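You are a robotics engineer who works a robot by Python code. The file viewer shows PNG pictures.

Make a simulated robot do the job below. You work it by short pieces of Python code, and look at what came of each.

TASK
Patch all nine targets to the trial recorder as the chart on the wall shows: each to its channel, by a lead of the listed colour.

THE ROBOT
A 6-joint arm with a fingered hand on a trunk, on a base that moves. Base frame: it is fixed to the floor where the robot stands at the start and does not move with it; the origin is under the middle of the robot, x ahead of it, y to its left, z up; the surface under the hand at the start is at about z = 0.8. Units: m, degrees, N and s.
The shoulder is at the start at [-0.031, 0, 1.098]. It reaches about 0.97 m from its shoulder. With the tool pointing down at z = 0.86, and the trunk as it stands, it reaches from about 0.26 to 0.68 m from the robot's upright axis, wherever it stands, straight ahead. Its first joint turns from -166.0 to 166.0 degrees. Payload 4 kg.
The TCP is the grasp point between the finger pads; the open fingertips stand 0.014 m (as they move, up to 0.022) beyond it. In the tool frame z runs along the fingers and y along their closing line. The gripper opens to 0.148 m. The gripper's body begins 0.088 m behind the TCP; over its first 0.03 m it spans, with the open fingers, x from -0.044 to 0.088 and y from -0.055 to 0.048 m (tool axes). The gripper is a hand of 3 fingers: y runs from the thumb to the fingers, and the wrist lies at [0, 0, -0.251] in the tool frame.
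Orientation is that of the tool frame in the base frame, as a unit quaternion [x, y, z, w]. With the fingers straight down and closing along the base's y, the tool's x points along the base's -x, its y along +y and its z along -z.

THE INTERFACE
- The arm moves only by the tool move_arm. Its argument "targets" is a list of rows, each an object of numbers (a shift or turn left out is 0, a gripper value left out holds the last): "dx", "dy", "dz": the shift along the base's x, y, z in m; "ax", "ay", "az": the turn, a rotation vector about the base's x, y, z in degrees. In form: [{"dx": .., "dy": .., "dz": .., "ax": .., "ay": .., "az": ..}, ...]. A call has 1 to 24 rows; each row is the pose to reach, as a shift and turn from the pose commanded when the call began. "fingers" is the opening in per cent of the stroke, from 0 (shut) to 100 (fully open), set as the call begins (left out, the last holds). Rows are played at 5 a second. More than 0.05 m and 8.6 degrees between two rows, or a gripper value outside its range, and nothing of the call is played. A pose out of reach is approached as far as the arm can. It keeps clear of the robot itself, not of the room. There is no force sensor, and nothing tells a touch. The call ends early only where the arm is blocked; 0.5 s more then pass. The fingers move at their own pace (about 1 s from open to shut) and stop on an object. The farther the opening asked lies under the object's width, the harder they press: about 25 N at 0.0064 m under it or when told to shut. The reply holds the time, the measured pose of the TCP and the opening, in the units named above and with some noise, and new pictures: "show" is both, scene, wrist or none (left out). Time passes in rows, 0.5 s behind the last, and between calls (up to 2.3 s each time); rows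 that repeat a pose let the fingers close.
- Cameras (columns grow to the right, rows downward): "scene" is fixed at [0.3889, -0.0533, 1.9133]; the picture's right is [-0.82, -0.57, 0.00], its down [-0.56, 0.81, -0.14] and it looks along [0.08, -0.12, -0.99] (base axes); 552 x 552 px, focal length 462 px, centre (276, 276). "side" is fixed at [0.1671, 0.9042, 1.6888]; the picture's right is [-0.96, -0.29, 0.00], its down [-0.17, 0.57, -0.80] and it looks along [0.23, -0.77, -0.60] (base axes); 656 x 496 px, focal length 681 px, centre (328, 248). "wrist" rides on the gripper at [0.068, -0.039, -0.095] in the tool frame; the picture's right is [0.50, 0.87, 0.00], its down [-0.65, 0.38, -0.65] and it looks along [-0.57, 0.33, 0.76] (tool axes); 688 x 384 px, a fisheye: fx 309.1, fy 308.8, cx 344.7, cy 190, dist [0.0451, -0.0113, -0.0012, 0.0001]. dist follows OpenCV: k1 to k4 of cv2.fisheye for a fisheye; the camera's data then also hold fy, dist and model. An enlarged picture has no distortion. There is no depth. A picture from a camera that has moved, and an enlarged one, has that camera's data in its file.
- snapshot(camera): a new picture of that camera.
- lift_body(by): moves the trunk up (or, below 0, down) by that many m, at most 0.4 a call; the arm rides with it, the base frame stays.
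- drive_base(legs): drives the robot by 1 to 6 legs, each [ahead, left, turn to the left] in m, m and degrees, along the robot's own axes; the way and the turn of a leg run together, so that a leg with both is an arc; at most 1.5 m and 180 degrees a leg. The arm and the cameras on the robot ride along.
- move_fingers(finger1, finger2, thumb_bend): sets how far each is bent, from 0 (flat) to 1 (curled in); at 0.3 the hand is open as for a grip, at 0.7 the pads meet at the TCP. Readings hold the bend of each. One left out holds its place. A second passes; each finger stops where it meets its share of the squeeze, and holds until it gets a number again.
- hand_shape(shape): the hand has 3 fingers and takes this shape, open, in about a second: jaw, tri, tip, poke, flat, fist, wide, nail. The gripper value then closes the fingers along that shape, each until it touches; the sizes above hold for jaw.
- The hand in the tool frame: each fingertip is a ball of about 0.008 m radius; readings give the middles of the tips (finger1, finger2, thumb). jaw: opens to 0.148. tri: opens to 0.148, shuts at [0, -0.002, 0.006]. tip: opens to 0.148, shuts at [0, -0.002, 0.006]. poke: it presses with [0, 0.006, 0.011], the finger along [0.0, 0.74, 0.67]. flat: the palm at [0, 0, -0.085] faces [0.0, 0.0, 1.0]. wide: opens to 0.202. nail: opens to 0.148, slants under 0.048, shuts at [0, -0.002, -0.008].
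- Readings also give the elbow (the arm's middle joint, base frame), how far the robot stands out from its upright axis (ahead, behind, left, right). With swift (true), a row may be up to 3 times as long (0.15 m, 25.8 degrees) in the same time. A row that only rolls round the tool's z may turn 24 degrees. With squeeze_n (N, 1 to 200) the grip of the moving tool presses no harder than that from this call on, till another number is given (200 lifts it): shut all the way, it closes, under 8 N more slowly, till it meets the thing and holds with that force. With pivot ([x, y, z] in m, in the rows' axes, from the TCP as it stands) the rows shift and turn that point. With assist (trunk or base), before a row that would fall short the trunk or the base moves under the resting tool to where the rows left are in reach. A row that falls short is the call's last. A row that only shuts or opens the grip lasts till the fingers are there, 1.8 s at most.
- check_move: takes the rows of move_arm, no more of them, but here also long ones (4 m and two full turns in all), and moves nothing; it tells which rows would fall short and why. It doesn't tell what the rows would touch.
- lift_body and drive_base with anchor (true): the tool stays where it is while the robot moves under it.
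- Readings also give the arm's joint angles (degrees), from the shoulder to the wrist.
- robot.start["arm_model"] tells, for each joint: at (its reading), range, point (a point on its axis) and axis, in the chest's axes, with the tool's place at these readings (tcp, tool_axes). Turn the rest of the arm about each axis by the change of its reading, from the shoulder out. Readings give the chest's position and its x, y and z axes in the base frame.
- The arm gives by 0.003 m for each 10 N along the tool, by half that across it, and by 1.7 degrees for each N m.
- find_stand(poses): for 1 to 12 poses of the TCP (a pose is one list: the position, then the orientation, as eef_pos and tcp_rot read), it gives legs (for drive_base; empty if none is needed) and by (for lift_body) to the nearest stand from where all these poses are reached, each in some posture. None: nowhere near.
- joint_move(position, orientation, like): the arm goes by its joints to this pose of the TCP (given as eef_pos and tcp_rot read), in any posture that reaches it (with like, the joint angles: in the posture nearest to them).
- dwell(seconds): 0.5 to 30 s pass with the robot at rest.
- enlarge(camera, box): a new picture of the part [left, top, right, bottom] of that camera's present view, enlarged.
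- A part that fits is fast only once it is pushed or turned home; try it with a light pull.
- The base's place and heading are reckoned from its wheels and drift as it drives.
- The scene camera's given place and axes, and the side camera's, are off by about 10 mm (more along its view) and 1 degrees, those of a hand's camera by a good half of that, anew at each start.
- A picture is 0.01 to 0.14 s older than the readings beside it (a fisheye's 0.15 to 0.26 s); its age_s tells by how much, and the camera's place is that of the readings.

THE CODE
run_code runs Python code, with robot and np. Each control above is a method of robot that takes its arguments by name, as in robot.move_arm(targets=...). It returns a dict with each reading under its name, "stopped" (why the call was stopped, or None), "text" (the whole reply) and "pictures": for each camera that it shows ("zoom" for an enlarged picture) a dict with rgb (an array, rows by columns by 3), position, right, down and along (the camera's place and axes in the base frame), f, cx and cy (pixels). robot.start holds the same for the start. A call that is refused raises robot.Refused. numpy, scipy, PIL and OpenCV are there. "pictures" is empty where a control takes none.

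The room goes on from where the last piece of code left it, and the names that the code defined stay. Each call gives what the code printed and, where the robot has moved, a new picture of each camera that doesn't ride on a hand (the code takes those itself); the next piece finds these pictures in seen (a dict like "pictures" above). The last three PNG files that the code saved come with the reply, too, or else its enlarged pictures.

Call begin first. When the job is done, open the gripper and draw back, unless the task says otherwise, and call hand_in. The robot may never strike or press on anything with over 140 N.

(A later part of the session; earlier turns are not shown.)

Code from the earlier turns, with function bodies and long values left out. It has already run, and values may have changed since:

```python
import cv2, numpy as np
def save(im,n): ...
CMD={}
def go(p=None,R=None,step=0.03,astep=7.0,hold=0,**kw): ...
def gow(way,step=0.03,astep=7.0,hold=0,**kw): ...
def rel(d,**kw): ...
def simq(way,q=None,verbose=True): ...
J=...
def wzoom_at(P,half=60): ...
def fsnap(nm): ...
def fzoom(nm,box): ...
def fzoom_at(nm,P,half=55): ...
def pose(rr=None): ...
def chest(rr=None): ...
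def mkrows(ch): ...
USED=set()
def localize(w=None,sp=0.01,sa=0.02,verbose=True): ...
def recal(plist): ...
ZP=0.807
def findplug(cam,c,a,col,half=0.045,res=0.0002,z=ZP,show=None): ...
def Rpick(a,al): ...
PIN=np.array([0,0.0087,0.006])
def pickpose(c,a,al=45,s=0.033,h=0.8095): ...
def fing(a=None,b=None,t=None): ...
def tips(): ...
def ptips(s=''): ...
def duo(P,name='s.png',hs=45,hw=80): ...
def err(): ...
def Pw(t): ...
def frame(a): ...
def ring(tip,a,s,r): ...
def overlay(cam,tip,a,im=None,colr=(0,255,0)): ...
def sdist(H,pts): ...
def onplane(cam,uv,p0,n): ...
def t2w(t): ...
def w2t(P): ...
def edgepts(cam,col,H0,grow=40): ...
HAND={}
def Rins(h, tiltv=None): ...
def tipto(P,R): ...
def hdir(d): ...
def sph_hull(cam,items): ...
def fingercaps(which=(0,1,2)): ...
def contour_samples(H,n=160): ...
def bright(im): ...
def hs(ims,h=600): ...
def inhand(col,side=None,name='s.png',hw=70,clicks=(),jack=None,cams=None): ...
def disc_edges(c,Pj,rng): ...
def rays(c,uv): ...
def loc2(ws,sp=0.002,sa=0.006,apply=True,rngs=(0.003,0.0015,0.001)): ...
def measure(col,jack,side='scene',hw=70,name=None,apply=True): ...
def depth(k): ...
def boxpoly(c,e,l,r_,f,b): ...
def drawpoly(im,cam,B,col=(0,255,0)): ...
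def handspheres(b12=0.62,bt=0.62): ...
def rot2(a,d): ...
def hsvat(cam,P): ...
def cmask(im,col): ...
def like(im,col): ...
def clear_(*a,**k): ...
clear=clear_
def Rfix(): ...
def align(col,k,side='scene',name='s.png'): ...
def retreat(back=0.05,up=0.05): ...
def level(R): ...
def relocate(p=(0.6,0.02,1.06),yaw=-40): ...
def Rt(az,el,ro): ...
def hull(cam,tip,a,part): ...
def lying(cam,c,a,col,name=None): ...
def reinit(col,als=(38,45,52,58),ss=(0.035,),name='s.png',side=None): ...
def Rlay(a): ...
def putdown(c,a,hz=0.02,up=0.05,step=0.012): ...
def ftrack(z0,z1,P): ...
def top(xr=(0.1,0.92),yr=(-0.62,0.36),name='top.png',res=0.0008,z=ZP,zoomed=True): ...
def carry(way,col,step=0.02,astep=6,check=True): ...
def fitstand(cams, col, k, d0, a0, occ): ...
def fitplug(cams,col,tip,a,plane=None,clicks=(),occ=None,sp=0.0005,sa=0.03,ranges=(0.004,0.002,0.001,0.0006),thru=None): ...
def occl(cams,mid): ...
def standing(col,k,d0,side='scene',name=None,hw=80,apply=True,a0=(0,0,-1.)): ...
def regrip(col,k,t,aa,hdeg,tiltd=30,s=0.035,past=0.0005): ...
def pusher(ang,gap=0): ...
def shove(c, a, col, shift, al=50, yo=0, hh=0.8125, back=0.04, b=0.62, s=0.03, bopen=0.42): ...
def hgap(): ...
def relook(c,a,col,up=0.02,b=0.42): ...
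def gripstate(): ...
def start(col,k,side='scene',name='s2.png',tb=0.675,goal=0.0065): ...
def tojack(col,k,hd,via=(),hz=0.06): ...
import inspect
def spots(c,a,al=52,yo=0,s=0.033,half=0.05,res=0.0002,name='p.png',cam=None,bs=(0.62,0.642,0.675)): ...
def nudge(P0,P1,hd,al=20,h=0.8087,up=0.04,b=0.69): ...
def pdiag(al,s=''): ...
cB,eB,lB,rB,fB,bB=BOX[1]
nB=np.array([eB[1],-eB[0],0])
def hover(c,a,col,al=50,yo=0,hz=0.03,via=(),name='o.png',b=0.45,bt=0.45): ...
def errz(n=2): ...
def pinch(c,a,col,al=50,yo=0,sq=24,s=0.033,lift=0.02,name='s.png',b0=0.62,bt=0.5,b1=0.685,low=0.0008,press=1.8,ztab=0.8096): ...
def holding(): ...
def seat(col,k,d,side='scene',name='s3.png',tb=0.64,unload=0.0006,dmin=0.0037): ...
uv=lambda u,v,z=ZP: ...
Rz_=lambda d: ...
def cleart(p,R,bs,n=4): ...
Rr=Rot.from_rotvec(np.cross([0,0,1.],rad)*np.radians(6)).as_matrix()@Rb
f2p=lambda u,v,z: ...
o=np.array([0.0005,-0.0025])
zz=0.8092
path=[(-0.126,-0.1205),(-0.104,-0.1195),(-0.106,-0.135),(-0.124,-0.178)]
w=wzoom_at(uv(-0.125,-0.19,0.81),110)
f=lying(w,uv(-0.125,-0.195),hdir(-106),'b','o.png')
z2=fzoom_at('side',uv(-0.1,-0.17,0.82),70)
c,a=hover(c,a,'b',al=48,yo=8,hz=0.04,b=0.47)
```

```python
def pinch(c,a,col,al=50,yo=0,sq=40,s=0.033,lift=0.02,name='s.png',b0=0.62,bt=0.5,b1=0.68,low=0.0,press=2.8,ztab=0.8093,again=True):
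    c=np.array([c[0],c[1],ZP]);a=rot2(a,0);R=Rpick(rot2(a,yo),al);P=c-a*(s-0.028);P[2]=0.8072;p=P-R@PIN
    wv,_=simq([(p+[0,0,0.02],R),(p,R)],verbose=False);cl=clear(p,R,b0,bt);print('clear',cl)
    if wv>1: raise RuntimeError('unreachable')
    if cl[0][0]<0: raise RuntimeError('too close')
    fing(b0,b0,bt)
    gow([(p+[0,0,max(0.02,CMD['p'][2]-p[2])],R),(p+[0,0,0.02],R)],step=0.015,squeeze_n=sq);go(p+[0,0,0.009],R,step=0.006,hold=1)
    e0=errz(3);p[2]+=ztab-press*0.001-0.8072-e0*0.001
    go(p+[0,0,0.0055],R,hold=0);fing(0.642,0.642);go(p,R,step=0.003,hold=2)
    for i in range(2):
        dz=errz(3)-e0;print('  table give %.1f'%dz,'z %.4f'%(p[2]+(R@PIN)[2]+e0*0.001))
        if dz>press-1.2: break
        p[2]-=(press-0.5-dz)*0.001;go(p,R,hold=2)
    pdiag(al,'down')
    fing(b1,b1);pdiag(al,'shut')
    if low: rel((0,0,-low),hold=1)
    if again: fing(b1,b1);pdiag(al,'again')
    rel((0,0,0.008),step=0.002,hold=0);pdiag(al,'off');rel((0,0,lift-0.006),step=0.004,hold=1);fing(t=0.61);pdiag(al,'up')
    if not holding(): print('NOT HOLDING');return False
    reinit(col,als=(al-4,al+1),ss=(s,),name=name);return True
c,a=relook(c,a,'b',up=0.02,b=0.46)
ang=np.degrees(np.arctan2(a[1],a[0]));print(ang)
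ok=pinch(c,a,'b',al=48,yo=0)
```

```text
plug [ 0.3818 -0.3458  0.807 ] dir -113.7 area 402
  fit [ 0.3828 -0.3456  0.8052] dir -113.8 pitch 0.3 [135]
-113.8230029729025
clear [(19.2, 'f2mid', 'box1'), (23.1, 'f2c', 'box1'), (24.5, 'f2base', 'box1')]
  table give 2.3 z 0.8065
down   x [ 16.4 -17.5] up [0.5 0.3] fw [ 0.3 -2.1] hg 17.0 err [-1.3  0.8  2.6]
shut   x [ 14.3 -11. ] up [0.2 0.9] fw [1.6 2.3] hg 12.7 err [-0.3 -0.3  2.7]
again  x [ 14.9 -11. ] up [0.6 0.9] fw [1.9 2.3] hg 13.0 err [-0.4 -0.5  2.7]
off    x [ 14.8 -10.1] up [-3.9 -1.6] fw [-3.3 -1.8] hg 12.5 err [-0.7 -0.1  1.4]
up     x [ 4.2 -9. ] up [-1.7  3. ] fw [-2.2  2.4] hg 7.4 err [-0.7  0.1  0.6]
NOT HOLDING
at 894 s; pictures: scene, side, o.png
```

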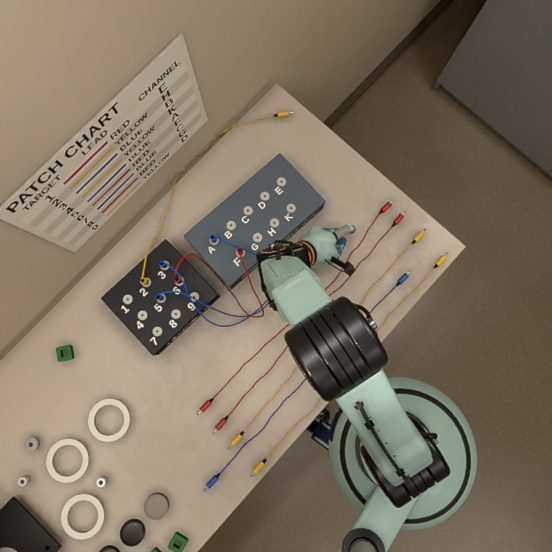

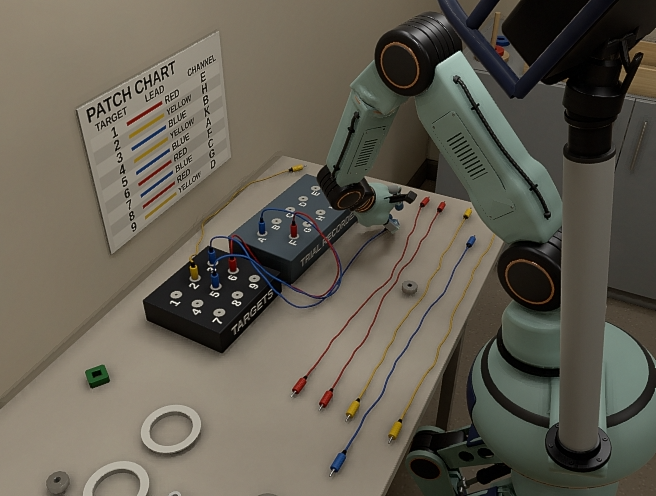

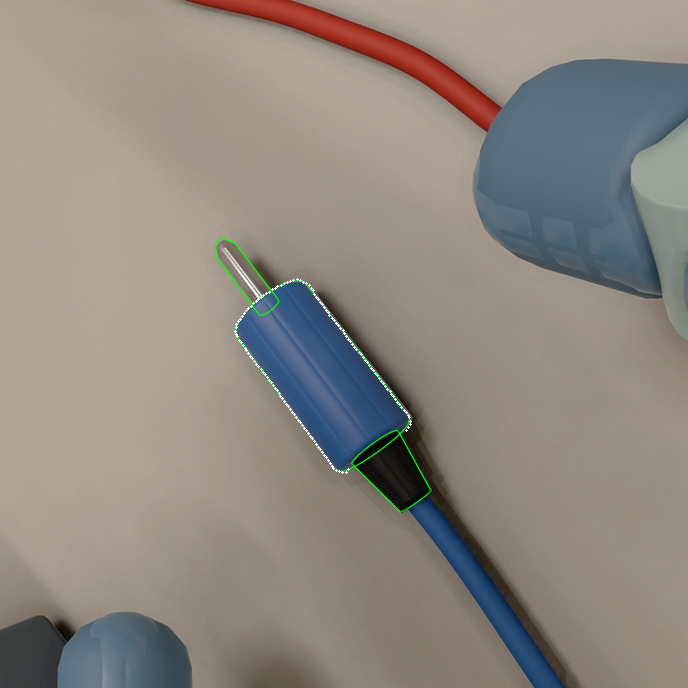

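```python
def pinch(c,a,col,al=50,yo=0,sq=24,s=0.033,lift=0.02,name='s.png',b0=0.62,bt=0.5,b1=0.685,low=0.0008,press=1.8,ztab=0.8093,log=False):
    c=np.array([c[0],c[1],ZP]);a=rot2(a,0);R=Rpick(rot2(a,yo),al);P=c-a*(s-0.028);P[2]=0.8072;p=P-R@PIN
    wv,_=simq([(p+[0,0,0.02],R),(p,R)],verbose=False);cl=clear(p,R,b0,bt);print('clear',cl)
    if wv>1: raise RuntimeError('unreachable')
    if cl[0][0]<0: raise RuntimeError('too close')
    fing(b0,b0,bt)
    gow([(p+[0,0,max(0.02,CMD['p'][2]-p[2])],R),(p+[0,0,0.02],R)],step=0.015,squeeze_n=sq);go(p+[0,0,0.009],R,step=0.006,hold=1)
    e0=errz(3);p[2]+=ztab-press*0.001-0.8072-e0*0.001
    go(p+[0,0,0.0045],R,hold=0);fing(0.642,0.642);go(p,R,step=0.003,hold=2)
    for i in range(2):
        dz=errz(3)-e0;print('  table give %.1f'%dz,'z %.4f'%(p[2]+(R@PIN)[2]+e0*0.001))
        if dz>press-1.0: break
        p[2]-=(press-0.4-dz)*0.001;go(p,R,hold=2)
    pdiag(al,'down')
    fing(b1,b1);pdiag(al,'shut');h1=np.linalg.norm(tips()[0]-tips()[1])/2
    if low: rel((0,0,-low),hold=1);pdiag(al,'low')
    if h1>0.0126: fing(b1,b1);pdiag(al,'again')
    if log:
        for i in range(5): rel((0,0,0.002),hold=0);pdiag(al,'+%d'%(2*i+2))
        rel((0,0,lift-0.010),step=0.004,hold=1);pdiag(al,'lifted');go(hold=3);pdiag(al,'wait')
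    else: rel((0,0,0.008),step=0.002,hold=0);rel((0,0,lift-0.008),step=0.004,hold=2);pdiag(al,'up')
    if not holding(): print('NOT HOLDING');return False
    reinit(col,als=(al-4,al+1),ss=(s,),name=name);return True
c,a=relook(c,a,'b',up=0.02,b=0.46)
ang=np.degrees(np.arctan2(a[1],a[0]));print(ang)
ok=pinch(c,a,'b',al=50,yo=0,log=True)
```

```text
plug [ 0.3876 -0.3568  0.807 ] dir -111.7 area 406
  fit [ 0.3884 -0.3556  0.8059] dir -112.5 pitch 0.9 [137]
-112.47637952254505
clear [(11.9, 'f2mid', 'box1'), (15.9, 'f2c', 'box1'), (17.5, 'f2base', 'box1')]
  table give 2.3 z 0.8075
down   x [ 16.2 -16.9] up [-1.6  0.1] fw [-0.9 -1.6] hg 16.6 err [-0.8 -0.7  4.6]
shut   x [ 12.4 -14. ] up [0.7 0.4] fw [4.6 3.3] hg 13.2 err [-0.3  1.   3.2]
low    x [ 12.3 -13.3] up [1.1 1.7] fw [4.6 4.5] hg 12.8 err [-0.4  1.2  3.6]
again  x [ 13.3 -12. ] up [0.  0.9] fw [2.9 3.1] hg 12.7 err [-0.4  0.7  3.9]
+2     x [ 12.1 -13.3] up [-1.4 -1.3] fw [ 3.2 -1. ] hg 12.9 err [-0.3 -0.4  3.4]
+4     x [ 12.1 -10.4] up [-1.4  4.8] fw [3.2 5.3] hg 11.7 err [0.  0.3 0.6]
+6     x [ 11.9 -10.2] up [-4.2  7.9] fw [2.8 6.4] hg 12.7 err [-1.  -0.6  1.5]
+8     x [11.8 -8.7] up [-5.5  8.8] fw [0.6 6.1] hg 12.8 err [-1.1 -1.2  1.4]
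+10    x [ 7.9 -4.9] up [-5.9  9.1] fw [-0.5  5. ] hg 10.3 err [-1.3  0.8  1.8]
lifted x [ -1.3 -10.2] up [-9.1  1.7] fw [-7.5  1.7] hg 8.4 err [-0.3  2.   2. ]
wait   x [ -1.3 -10.2] up [-9.1  1.7] fw [-7.5  1.7] hg 8.4 err [-0.1  2.   2. ]
NOT HOLDING
at 912 s; pictures: scene, side, o.png
```

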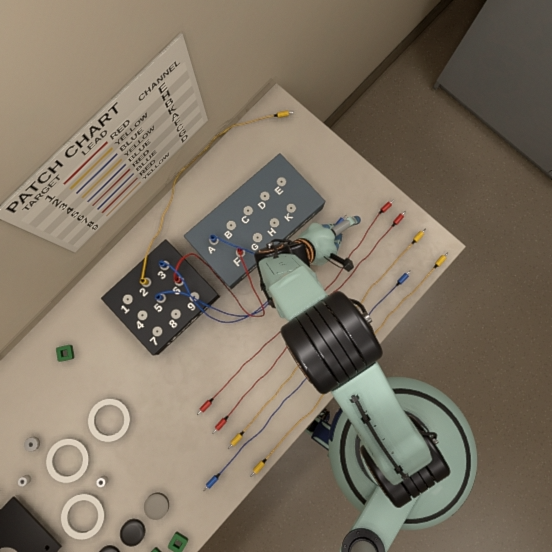

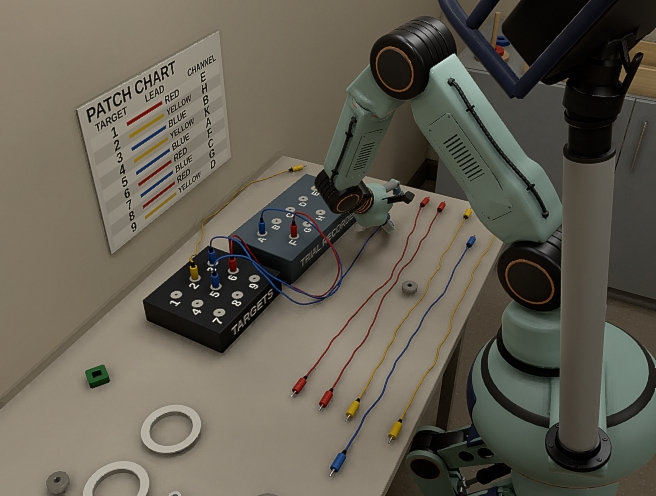

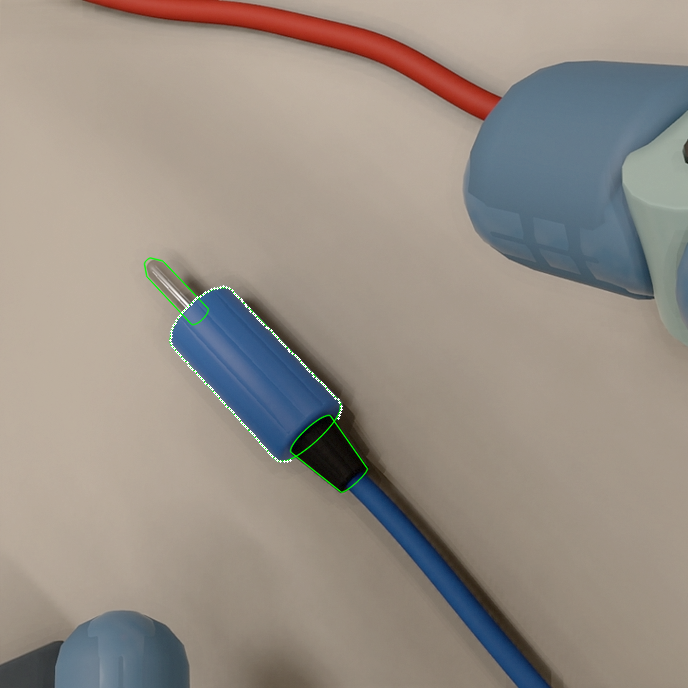

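```python
c,a=relook(c,a,'b',up=0.02,b=0.46)
ang=np.degrees(np.arctan2(a[1],a[0]));print(ang)
ok=pinch(c,a,'b',al=50,yo=0,log=True,sq=16,b1=0.678,low=0.0,press=1.5)
```

```text
plug [ 0.4049 -0.3749  0.807 ] dir -97.7 area 400
  fit [ 0.4061 -0.3738  0.8045] dir -98.9 pitch 1.7 [137]
-98.8691796405853
clear [(3.1, 'f2mid', 'box1'), (9.5, 'f2c', 'box1'), (12.0, 'f2b', 'box1')]
  table give 1.5 z 0.8078
down   x [ 15.6 -16.3] up [-0.1 -0.6] fw [-1.5 -0.7] hg 16.0 err [-0.8 -0.6  3. ]
shut   x [ 12.4 -13.5] up [ 0.2 -0.6] fw [ 0.8 -0.1] hg 13.0 err [-0.9 -0.9  2.7]
again  x [ 13.  -13.8] up [0.7 0.4] fw [0.2 0.2] hg 13.4 err [-1.9  0.8  2.4]
+2     x [ 12.5 -12.9] up [-1.6 -0.4] fw [0.1 1. ] hg 12.7 err [0.8 0.4 2.6]
+4     x [ 12.5 -13.3] up [-1.6 -2.2] fw [0.1 0.8] hg 12.9 err [-0.  -0.1  0.8]
+6     x [ 12.5 -13.3] up [-1.6 -2.2] fw [0.1 0.8] hg 12.9 err [-2.  -0.4  1.1]
+8     x [ 12.5 -13.3] up [-1.6 -2.2] fw [0.1 0.8] hg 12.9 err [-0.6 -1.3  0.7]
+10    x [ 12.5 -13.3] up [-1.6 -2.2] fw [0.1 0.8] hg 12.9 err [-0.6 -0.3  0.8]
lifted x [ 12.5 -13.3] up [-1.6 -2.2] fw [0.1 0.8] hg 12.9 err [0.3 0.2 0.4]
wait   x [ 12.5 -13.3] up [-1.6 -2.2] fw [0.1 0.8] hg 12.9 err [0.3 0.2 0.4]
inhand tip [ 1.3 -9.5 35.4] alpha 51.0 skew 2.1 s 33.9 beyond 2.5 halfgap 12.9 n [92]
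at 929 s; pictures: scene, side, o.png, s.png
```

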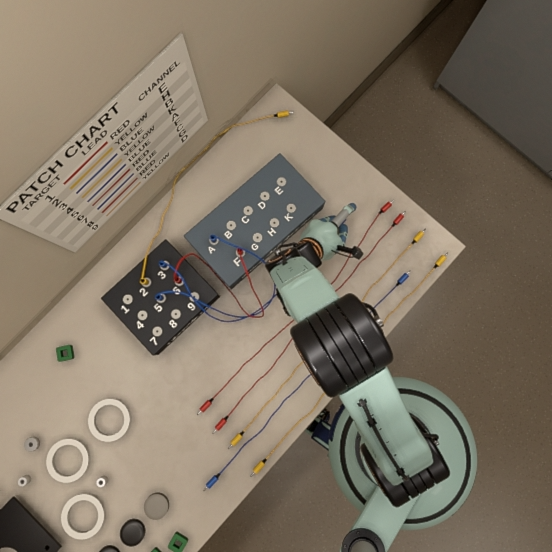

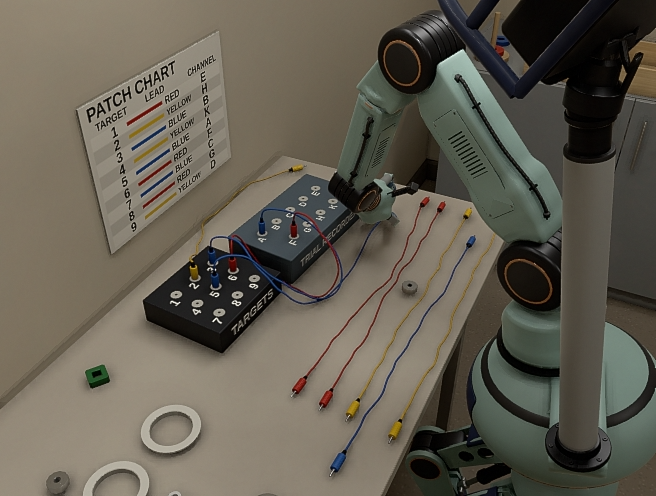

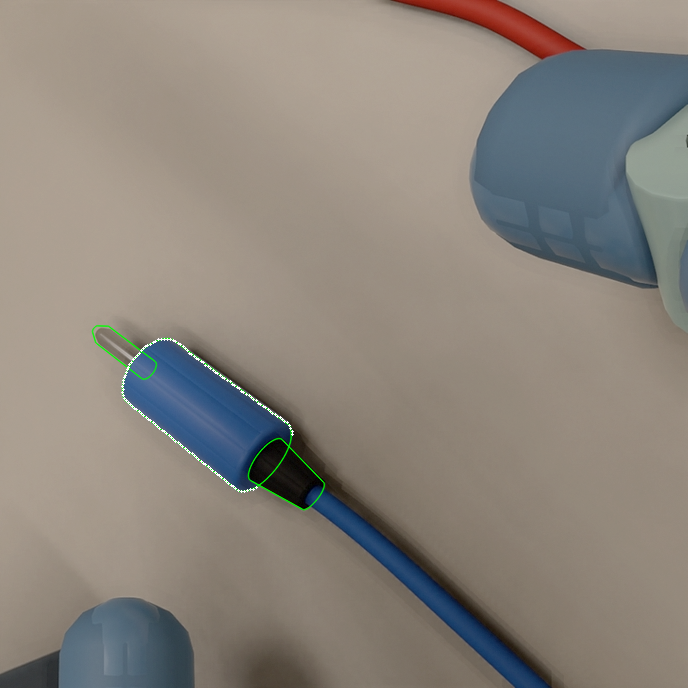

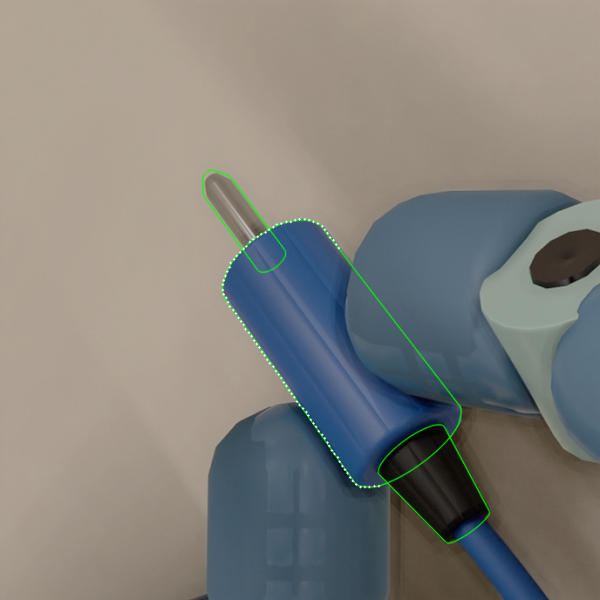

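```python
pinch.__defaults__=(50,0,16,0.033,0.02,'s.png',0.62,0.5,0.678,0.0,1.5,0.8093,False)
fing(t=0.61);pdiag(50,'thumb')
R0_=CMD['R'];p0=CMD['p'].copy()
R=Rins(hdir(-108))
via=[(p0+[-0.005,0,0.07],R0_),((0.47,-0.35,0.93),Rpick(hdir(-105),10)),(tipto(J['C']+[0,-0.01,0.04],R),R)]
print(clear(tipto(J['B']-[0,0,0.005],R),R,0.6,0.64,n=6))
R=tojack('b','B',-108,via=via,hz=0.03)
pdiag(50,'at');align('b','B');pdiag(50)
```

```text
thumb  x [ 12.2 -13.2] up [ 1.5 -0.4] fw [2.4 0.5] hg 12.8 err [0.4 0.2 0.4]
[(2.9, 'thtip', 'box1'), (6.0, 'tha', 'box1'), (10.6, 'thdist', 'box1'), (14.1, 'thb', 'box1'), (15.6, 'thmid', 'box1'), (22.5, 'f1tip', 'box1')]
simq worst 0.0 end [  40.   39.   74.   43.   80. -131.] min [  27.   15.   63.  -85.   37. -131.] max [ 45.  44. 125.  43.  88. -32.]
min clear (8.8, 'f2mid', 'box1')
carried [0.66, 0.66, 0.61] [[13.6, 6.4, 7.1], [-11.6, 8.6, 6.1], [0.0, -24.9, 6.3]]
loc2 1235689ABCDAB inl 424/440 [ 0.58 -1.68  0.34] [-0.1   0.13 -0.03]
inhand tip [ -0.6 -16.7  32.8] alpha 43.2 skew 1.3 s 36.1 beyond 3.5 halfgap 13.0 n [24, 62]
  tip-jack [ 0.48 -9.28 19.93] lean [-1.4 -7.9]
at     x [ 12.2 -13.8] up [2.3 0.5] fw [0.4 0.7] hg 13.0 err [-2.   0.6  0.5]
loc2 235689ABCDFAB inl 402/433 [-0.2  -0.28  0.29] [ 0.14 -0.02 -0.01]
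inhand tip [  0.9 -14.1  34.6] alpha 47.2 skew 2.8 s 35.6 beyond 3.8 halfgap 12.2 n [61, 31]
  tip-jack [-0.77  3.19  8.92] lean [-0.4  4.4]
loc2 25689ABCDFAB inl 397/418 [-0.12  0.13 -0.04] [ 0.19 -0.04  0.07]
inhand tip [ -0.6 -12.7  37.3] alpha 50.2 skew 1.4 s 36.9 beyond 4.8 halfgap 12.2 n [51, 27]
  tip-jack [2.14 2.61 1.55] lean [2.2 2.7]
loc2 124569ABCDFAB inl 398/420 [ 0.53  0.58 -0.13] [ 0.1  -0.12 -0.09]
inhand tip [  3.3 -16.5  31.8] alpha 38.9 skew 8.4 s 35.0 beyond 5.2 halfgap 12.2 n [58, 13]
  tip-jack [-4.95 -4.57  4.05] lean [-9.6 -8.8]
loc2 236789ABCDF3AB inl 357/387 [-0.15 -0.25 -0.2 ] [-0.22 -0.1   0.14]
inhand tip [  2.2 -15.2  32.5] alpha 44.3 skew 4.4 s 34.8 beyond 3.4 halfgap 12.2 n [56, 67]
  tip-jack [1.28 0.73 3.02] lean [5.4 3.9]
clear [(0.2, 'thmid', 'box1'), (1.6, 'thtip', 'box1'), (1.9, 'tha', 'box1'), (3.0, 'thb', 'box1')]
       x [ 11.2 -13.1] up [1.2 1.1] fw [0.7 1. ] hg 12.2 err [-1.5  0.1  1.4]
at 942 s; pictures: scene, side, w.png, s.png
```

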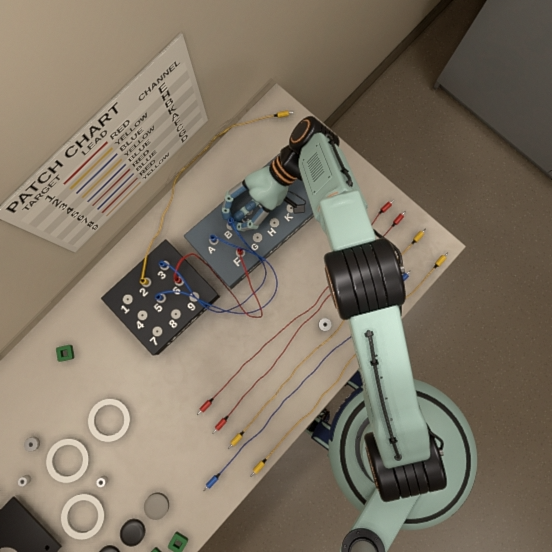

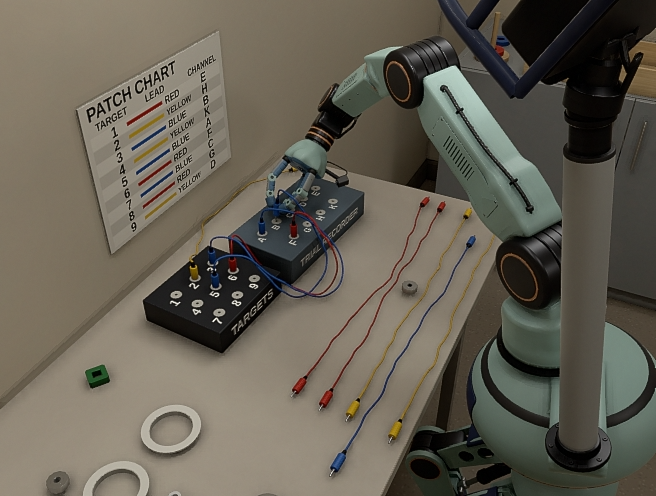

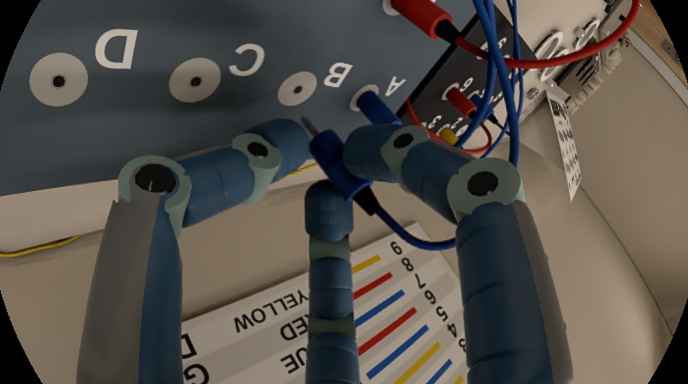

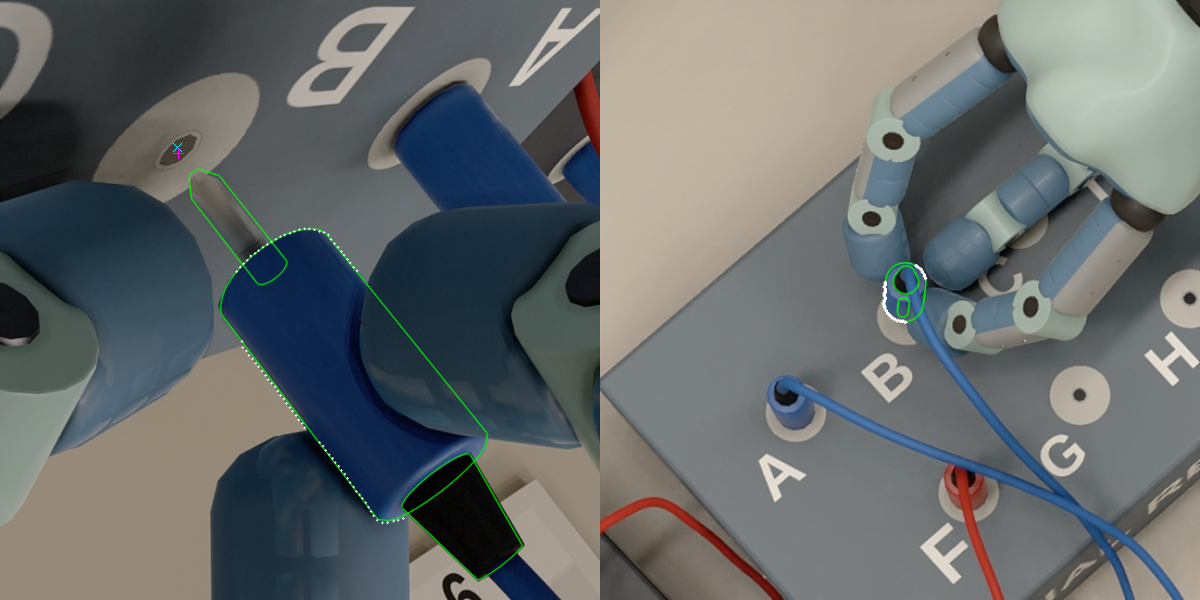

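```python
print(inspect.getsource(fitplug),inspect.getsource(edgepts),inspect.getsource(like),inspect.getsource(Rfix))
R=Rfix();go(tipto(J['B']+[0,0,0.003],R),R,step=0.006,astep=3,hold=3)
for i in range(3): im=measure('b','B',name='s.png')
```

```text
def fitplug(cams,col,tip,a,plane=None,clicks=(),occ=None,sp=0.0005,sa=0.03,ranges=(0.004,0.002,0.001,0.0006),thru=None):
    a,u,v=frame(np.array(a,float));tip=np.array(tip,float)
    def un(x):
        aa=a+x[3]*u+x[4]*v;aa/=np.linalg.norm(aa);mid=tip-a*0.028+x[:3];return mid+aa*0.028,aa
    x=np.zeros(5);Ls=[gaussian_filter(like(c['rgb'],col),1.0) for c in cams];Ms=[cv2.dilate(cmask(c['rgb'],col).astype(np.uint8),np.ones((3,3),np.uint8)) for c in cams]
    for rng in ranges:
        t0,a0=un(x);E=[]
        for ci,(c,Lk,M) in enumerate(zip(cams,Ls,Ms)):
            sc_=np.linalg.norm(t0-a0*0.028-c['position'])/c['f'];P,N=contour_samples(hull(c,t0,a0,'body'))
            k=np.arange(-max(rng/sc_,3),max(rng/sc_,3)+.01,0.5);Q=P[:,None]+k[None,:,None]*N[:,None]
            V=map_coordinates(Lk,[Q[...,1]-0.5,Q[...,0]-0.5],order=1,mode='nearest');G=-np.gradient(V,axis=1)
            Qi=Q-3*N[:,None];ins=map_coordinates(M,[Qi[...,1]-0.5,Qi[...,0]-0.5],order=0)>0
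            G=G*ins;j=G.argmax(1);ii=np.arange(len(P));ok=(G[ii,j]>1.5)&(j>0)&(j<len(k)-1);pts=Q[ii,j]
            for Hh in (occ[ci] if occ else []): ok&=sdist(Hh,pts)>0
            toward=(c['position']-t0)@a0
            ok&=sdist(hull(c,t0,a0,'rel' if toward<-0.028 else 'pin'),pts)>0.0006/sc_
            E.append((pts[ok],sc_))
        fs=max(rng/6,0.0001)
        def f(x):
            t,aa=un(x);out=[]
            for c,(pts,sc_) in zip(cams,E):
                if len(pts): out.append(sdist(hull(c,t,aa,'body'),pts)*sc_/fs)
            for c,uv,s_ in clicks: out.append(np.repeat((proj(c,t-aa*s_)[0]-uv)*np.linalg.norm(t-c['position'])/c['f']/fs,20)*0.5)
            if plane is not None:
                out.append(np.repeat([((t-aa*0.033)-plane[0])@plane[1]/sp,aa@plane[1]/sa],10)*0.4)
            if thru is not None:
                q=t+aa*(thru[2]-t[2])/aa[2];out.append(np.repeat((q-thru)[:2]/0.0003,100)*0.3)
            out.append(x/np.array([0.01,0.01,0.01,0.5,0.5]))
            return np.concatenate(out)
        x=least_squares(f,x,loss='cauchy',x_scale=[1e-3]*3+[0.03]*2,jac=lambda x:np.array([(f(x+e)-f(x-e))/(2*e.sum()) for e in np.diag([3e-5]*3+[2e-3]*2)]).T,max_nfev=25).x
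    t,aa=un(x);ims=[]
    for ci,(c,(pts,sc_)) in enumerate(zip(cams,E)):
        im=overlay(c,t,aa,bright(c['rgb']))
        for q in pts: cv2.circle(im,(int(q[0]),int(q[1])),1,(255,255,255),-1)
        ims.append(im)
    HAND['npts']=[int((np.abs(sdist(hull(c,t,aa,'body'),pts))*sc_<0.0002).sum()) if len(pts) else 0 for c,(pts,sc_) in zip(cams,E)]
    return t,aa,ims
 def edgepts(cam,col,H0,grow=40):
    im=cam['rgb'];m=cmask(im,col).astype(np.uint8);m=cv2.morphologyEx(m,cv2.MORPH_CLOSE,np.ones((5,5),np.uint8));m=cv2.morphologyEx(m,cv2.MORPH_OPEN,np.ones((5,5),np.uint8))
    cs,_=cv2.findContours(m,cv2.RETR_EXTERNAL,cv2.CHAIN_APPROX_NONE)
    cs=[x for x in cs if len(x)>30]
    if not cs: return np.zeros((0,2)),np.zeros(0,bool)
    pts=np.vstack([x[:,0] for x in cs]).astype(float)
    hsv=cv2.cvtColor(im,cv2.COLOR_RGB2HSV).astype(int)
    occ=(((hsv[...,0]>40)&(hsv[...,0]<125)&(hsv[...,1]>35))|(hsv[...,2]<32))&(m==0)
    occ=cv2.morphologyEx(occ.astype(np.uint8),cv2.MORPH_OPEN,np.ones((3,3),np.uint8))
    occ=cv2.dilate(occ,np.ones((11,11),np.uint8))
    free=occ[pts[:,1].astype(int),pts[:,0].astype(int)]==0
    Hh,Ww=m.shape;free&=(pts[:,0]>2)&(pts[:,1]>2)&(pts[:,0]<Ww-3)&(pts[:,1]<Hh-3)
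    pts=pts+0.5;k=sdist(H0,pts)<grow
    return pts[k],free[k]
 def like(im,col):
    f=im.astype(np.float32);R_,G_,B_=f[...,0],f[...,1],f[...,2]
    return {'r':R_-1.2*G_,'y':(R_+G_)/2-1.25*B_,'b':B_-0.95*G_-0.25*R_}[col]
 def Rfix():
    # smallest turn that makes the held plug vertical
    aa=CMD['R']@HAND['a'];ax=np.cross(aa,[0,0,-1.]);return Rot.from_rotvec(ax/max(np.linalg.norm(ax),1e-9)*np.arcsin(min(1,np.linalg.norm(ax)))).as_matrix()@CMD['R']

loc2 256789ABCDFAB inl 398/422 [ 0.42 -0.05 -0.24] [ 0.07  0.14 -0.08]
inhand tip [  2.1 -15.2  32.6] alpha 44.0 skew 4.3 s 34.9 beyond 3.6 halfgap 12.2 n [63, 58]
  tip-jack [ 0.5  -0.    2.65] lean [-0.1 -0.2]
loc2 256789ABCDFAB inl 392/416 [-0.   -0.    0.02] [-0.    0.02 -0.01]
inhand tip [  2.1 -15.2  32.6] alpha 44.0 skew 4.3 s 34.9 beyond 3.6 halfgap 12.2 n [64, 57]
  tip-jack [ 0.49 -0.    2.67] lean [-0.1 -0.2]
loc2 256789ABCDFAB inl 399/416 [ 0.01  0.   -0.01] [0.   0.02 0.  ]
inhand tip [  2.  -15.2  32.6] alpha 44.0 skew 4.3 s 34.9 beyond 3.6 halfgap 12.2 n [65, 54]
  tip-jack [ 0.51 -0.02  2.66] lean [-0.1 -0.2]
at 943 s; pictures: scene, side, s.png
```

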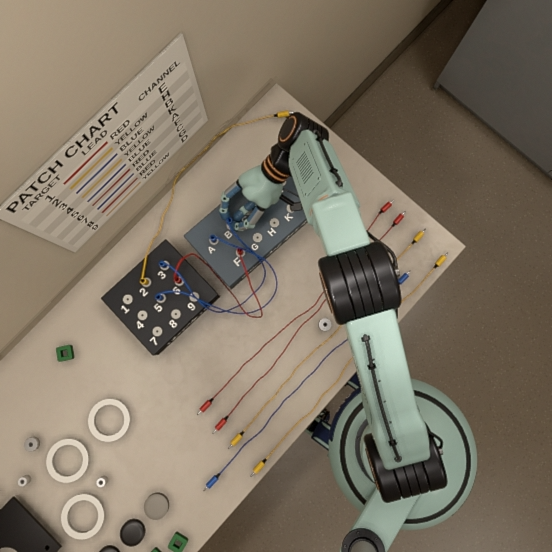

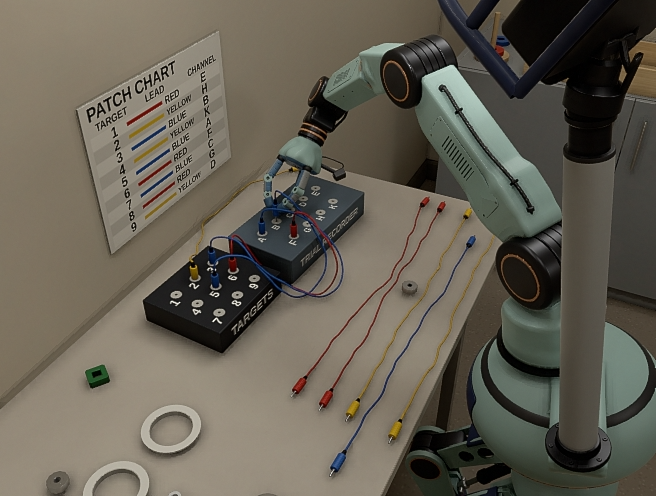

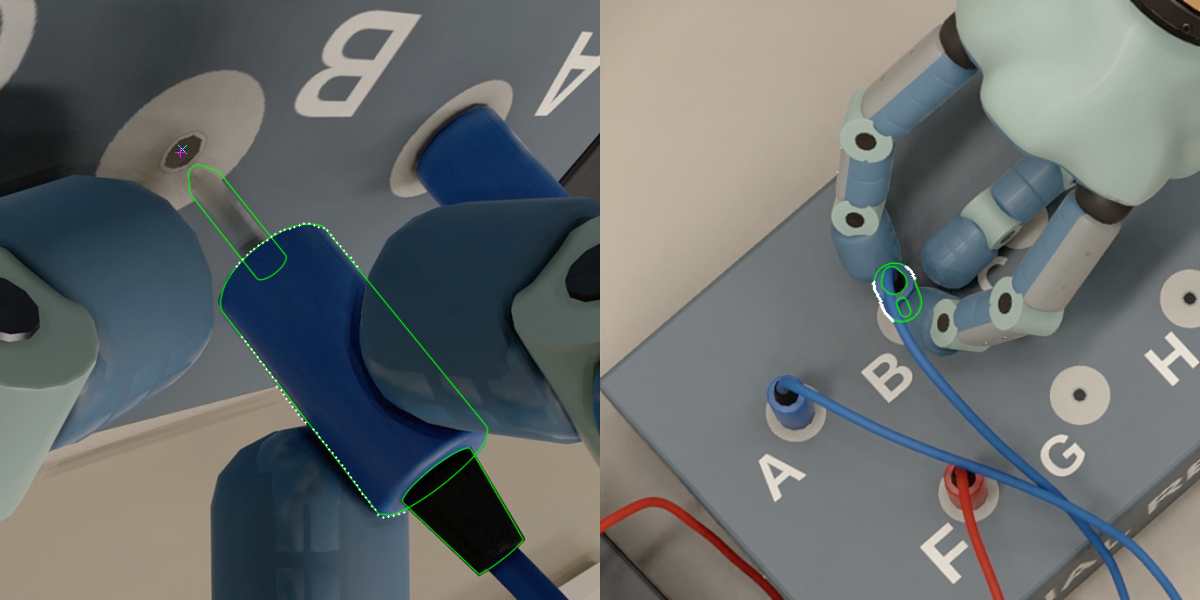

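```python
d=start('b','B',tb=0.655,goal=0.0055);print(d);pdiag(44)
if d is not None and d>0.004:
    d=seat('b','B',d);print(d,USED)
```

```text
loc2 256789ABCDFAB inl 344/361 [0.02 0.12 0.44] [ 0.01 -0.08 -0.02]
inhand tip [  2.2 -15.   32.1] alpha 43.2 skew 4.3 s 34.3 beyond 3.9 halfgap 12.2 n [67, 49]
  tip-jack [-0.14 -0.02 -3.02] lean [-0.3 -1. ]
loc2 256789ABCDFAB inl 328/335 [-0.09  0.03  0.78] [-0.04 -0.12 -0.05]
inhand tip [  2.  -13.9  31.3] alpha 43.6 skew 2.5 s 32.3 beyond 4.2 halfgap 12.9 n [47, 52]
  tip-jack [-0.13 -0.04 -3.34] lean [ 1.6 -1.2]
0.003338963516842486
       x [ 13.4 -12.5] up [0.8 2.2] fw [1.9 1.2] hg 13.0 err [-1.2  1.2  2.1]
at 947 s; pictures: scene, side, s2.png
```

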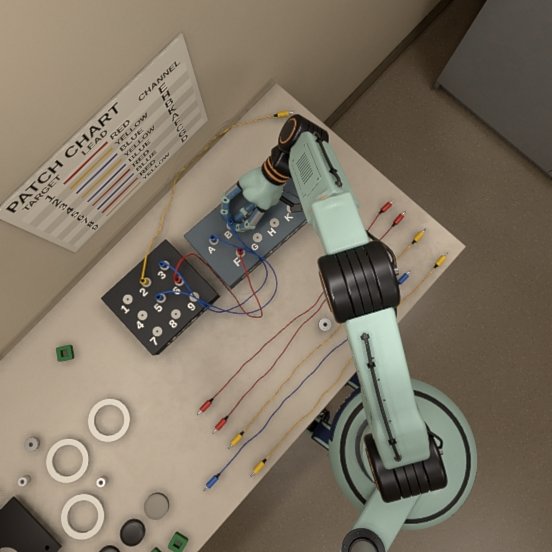

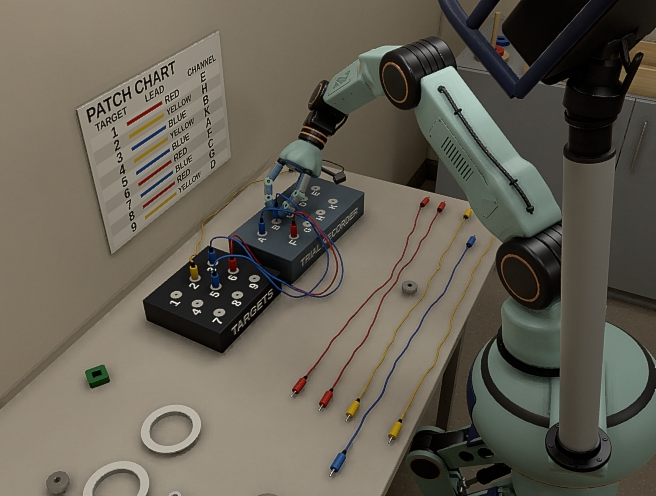

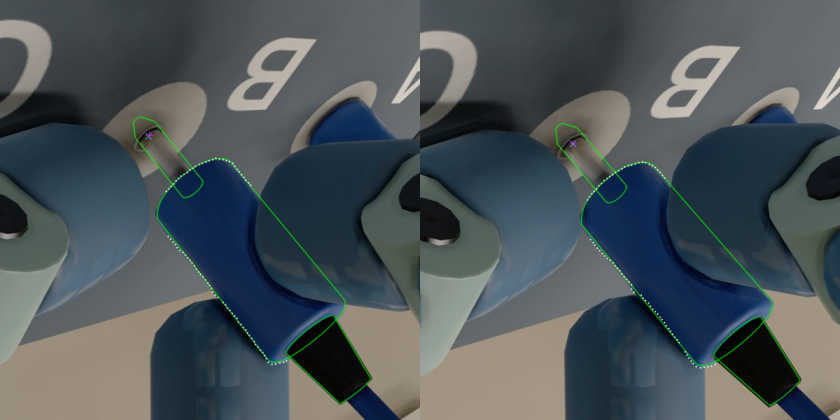

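```python
def deepen(col,k,sq=26,goal=0.007,s=0.035,b=0.695,name='s2.png',past=0.0,tb=0.64):
    # the pin is in the hole: re-centre the fingertips on the plug, squeeze harder and push on
    pt,Rt_=HAND['true'];t=pt+Rt_@HAND['tip'];aa=Rt_@HAND['a'];d=J[k][2]-t[2]
    rel((0,0,0.0006),hold=0,squeeze_n=sq);fing(0.643,0.643,tb);go(hold=2)
    d,t,aa,i0=standing(col,k,max(d,0.003),a0=aa)
    R=CMD['R'];h=-R[:,2]*[1,1,0];h/=np.linalg.norm(h);P=t-aa*s-h*past;p=P-R@np.array([0,0.0075,0.0065])
    go(p,R,step=0.002,hold=2);fing(b,b);pdiag(45,'regrip')
    HAND['tip']=w2t(t);HAND['a']=R.T@aa
    ims=[measure(col,k,apply=False)[:,:600]];d=depth(k)
    pt,Rt_=HAND['true'];aa=Rt_@HAND['a'];top_=pt+Rt_@(HAND['tip']-HAND['a']*s)
    corr=(J[k]-top_)*[1,1,0]
    if np.linalg.norm(corr)>0.001: rel(corr,step=0.0015,hold=1)
    s0,b0=gripstate()
    for i in range(4):
        rel((0,0,-0.0022),step=0.0011,hold=2);ims.append(measure(col,k,apply=False)[:,:600]);d1=depth(k);gain=d1-d;d=d1
        s1,b1=gripstate();lean=np.linalg.norm((HAND['true'][1]@HAND['a'])[:2])
        if d>goal or b1>0.005 or lean>0.08 or s0-s1>0.005: break
    save(hs([i0[:,:600]]+ims[-2:],420),name);return d
d=deepen('b','B');print(d)
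```

```text
loc2 156789ABCDFAB inl 325/341 [ 0.1   0.09 -0.4 ] [ 0.01  0.03 -0.01]
standing B depth 2.92 tip off [ 0.22 -0.  ] lean [ 5.3 -0.7] [74, 117]
regrip x [ 13.6 -10.3] up [0.1 3.4] fw [4.4 3.5] hg 12.1 err [-0.8  2.   2.2]
loc2 26789ABCDFAB inl 288/312 [-0.53  0.25  1.43] [-0.04 -0.09 -0.04]
inhand tip [ -0.4 -18.5  32.2] alpha 53.0 skew -3.9 s 33.7 beyond -3.6 halfgap 11.9 n [52, 30]
  tip-jack [-0.42  0.07 -3.08] lean [10.2  6.1]
loc2 236789ABCDFAB inl 339/361 [-1.74 -3.23  2.49] [-0.34 -0.04  0.03]
inhand tip [ -1.1 -19.8  32.6] alpha 52.3 skew -0.7 s 36.2 beyond -3.6 halfgap 6.7 n [13, 3]
  tip-jack [ 5.53 -0.79 -5.34] lean [6.8 6. ]
0.005343062050876757
at 955 s; pictures: scene, side, s2.png
```

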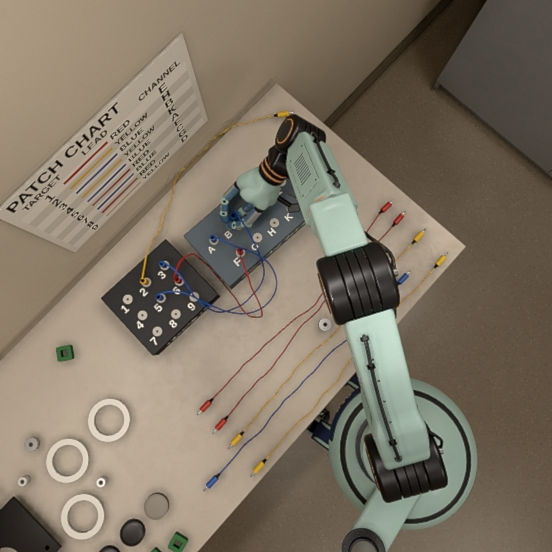

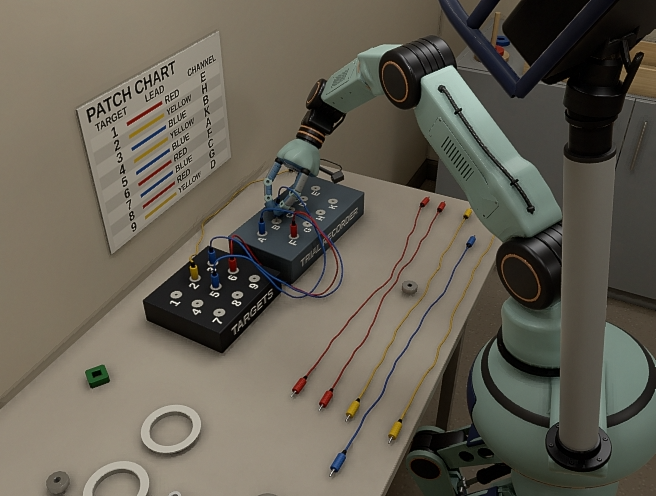

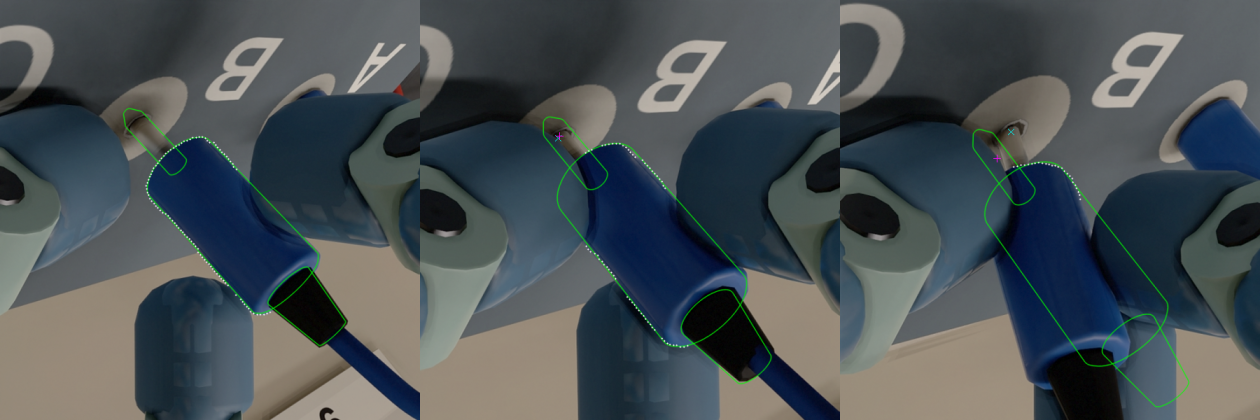

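```python
ptips();print(err())
w=wzoom_at(J['B']+[0,0,0.02],90);z=fzoom_at('scene',J['B']+[0,0,0.03],30);z2=fzoom_at('side',J['B']+[0,0,0.03],40)
save(hs([bright(w['rgb']),z['rgb'],bright(z2['rgb'])],560),'w.png')
print([(t2w(t)-J['B']).round(4) for t in tips()])
```

```text
[0.7, 0.7, 0.65] [[6.6, 5.1, 6.3], [-6.8, 5.4, 6.0], [-0.6, -21.0, 8.3]]
(array([-3. , -1.7,  3.4]), array([-0.37, -0.15,  0.  ]))
[array([-0.0031,  0.0041,  0.0277]), array([0.0097, 0.0005, 0.0291]), array([ 0.0007, -0.0144,  0.0082])]
at 955 s; pictures: w.png
```

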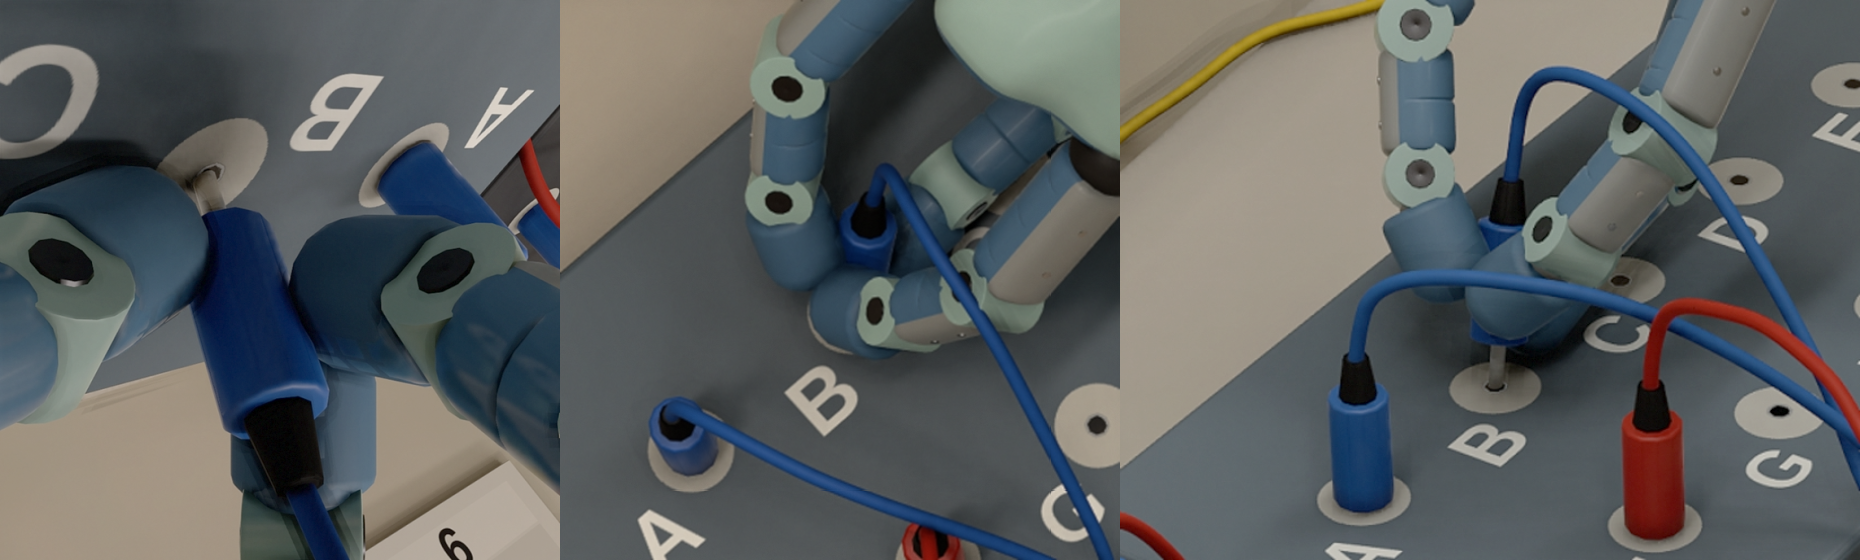

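```python
rel((-0.0015,-0.0028,0.0022),step=0.0012,hold=1);print(err());ptips()
fing(0.675,0.675);ptips();fing(0.648,0.648);go(hold=2);ptips();print(err())
d,t,aa,im=standing('b','B',0.0015,a0=np.r_[hdir(72)[:2]*0.35,-1],name='s.png')
print([(t2w(t_)-J['B']).round(4) for t_ in tips()])
```

```text
(array([-2.4,  0.5,  1.9]), array([-0.37, -0.15,  0.  ]))
 [0.7, 0.7, 0.65] [[7.2, 4.2, 7.7], [-6.8, 5.4, 6.0], [-0.6, -21.0, 8.3]]
 [0.67, 0.67, 0.64] [[12.1, 6.7, 7.9], [-13.1, 8.2, 6.4], [0.0, -18.2, 5.7]]
 [0.64, 0.64, 0.64] [[16.7, 10.0, 6.0], [-16.3, 8.8, 6.2], [0.0, -18.2, 5.7]]
(array([-1.8, -0.4,  1.4]), array([-0.04, -0.35,  0.08]))
loc2 56789ABCDFAB inl 319/336 [-0.49 -0.33  0.66] [0.01 0.03 0.01]
standing B depth -0.85 tip off [ 0.17 -0.31] lean [4.8 8.8] [69, 18]
[array([-0.0142,  0.0068,  0.0335]), array([ 0.0174, -0.0028,  0.0349]), array([-0.0021, -0.0172,  0.0148])]
at 959 s; pictures: scene, side, s.png
```

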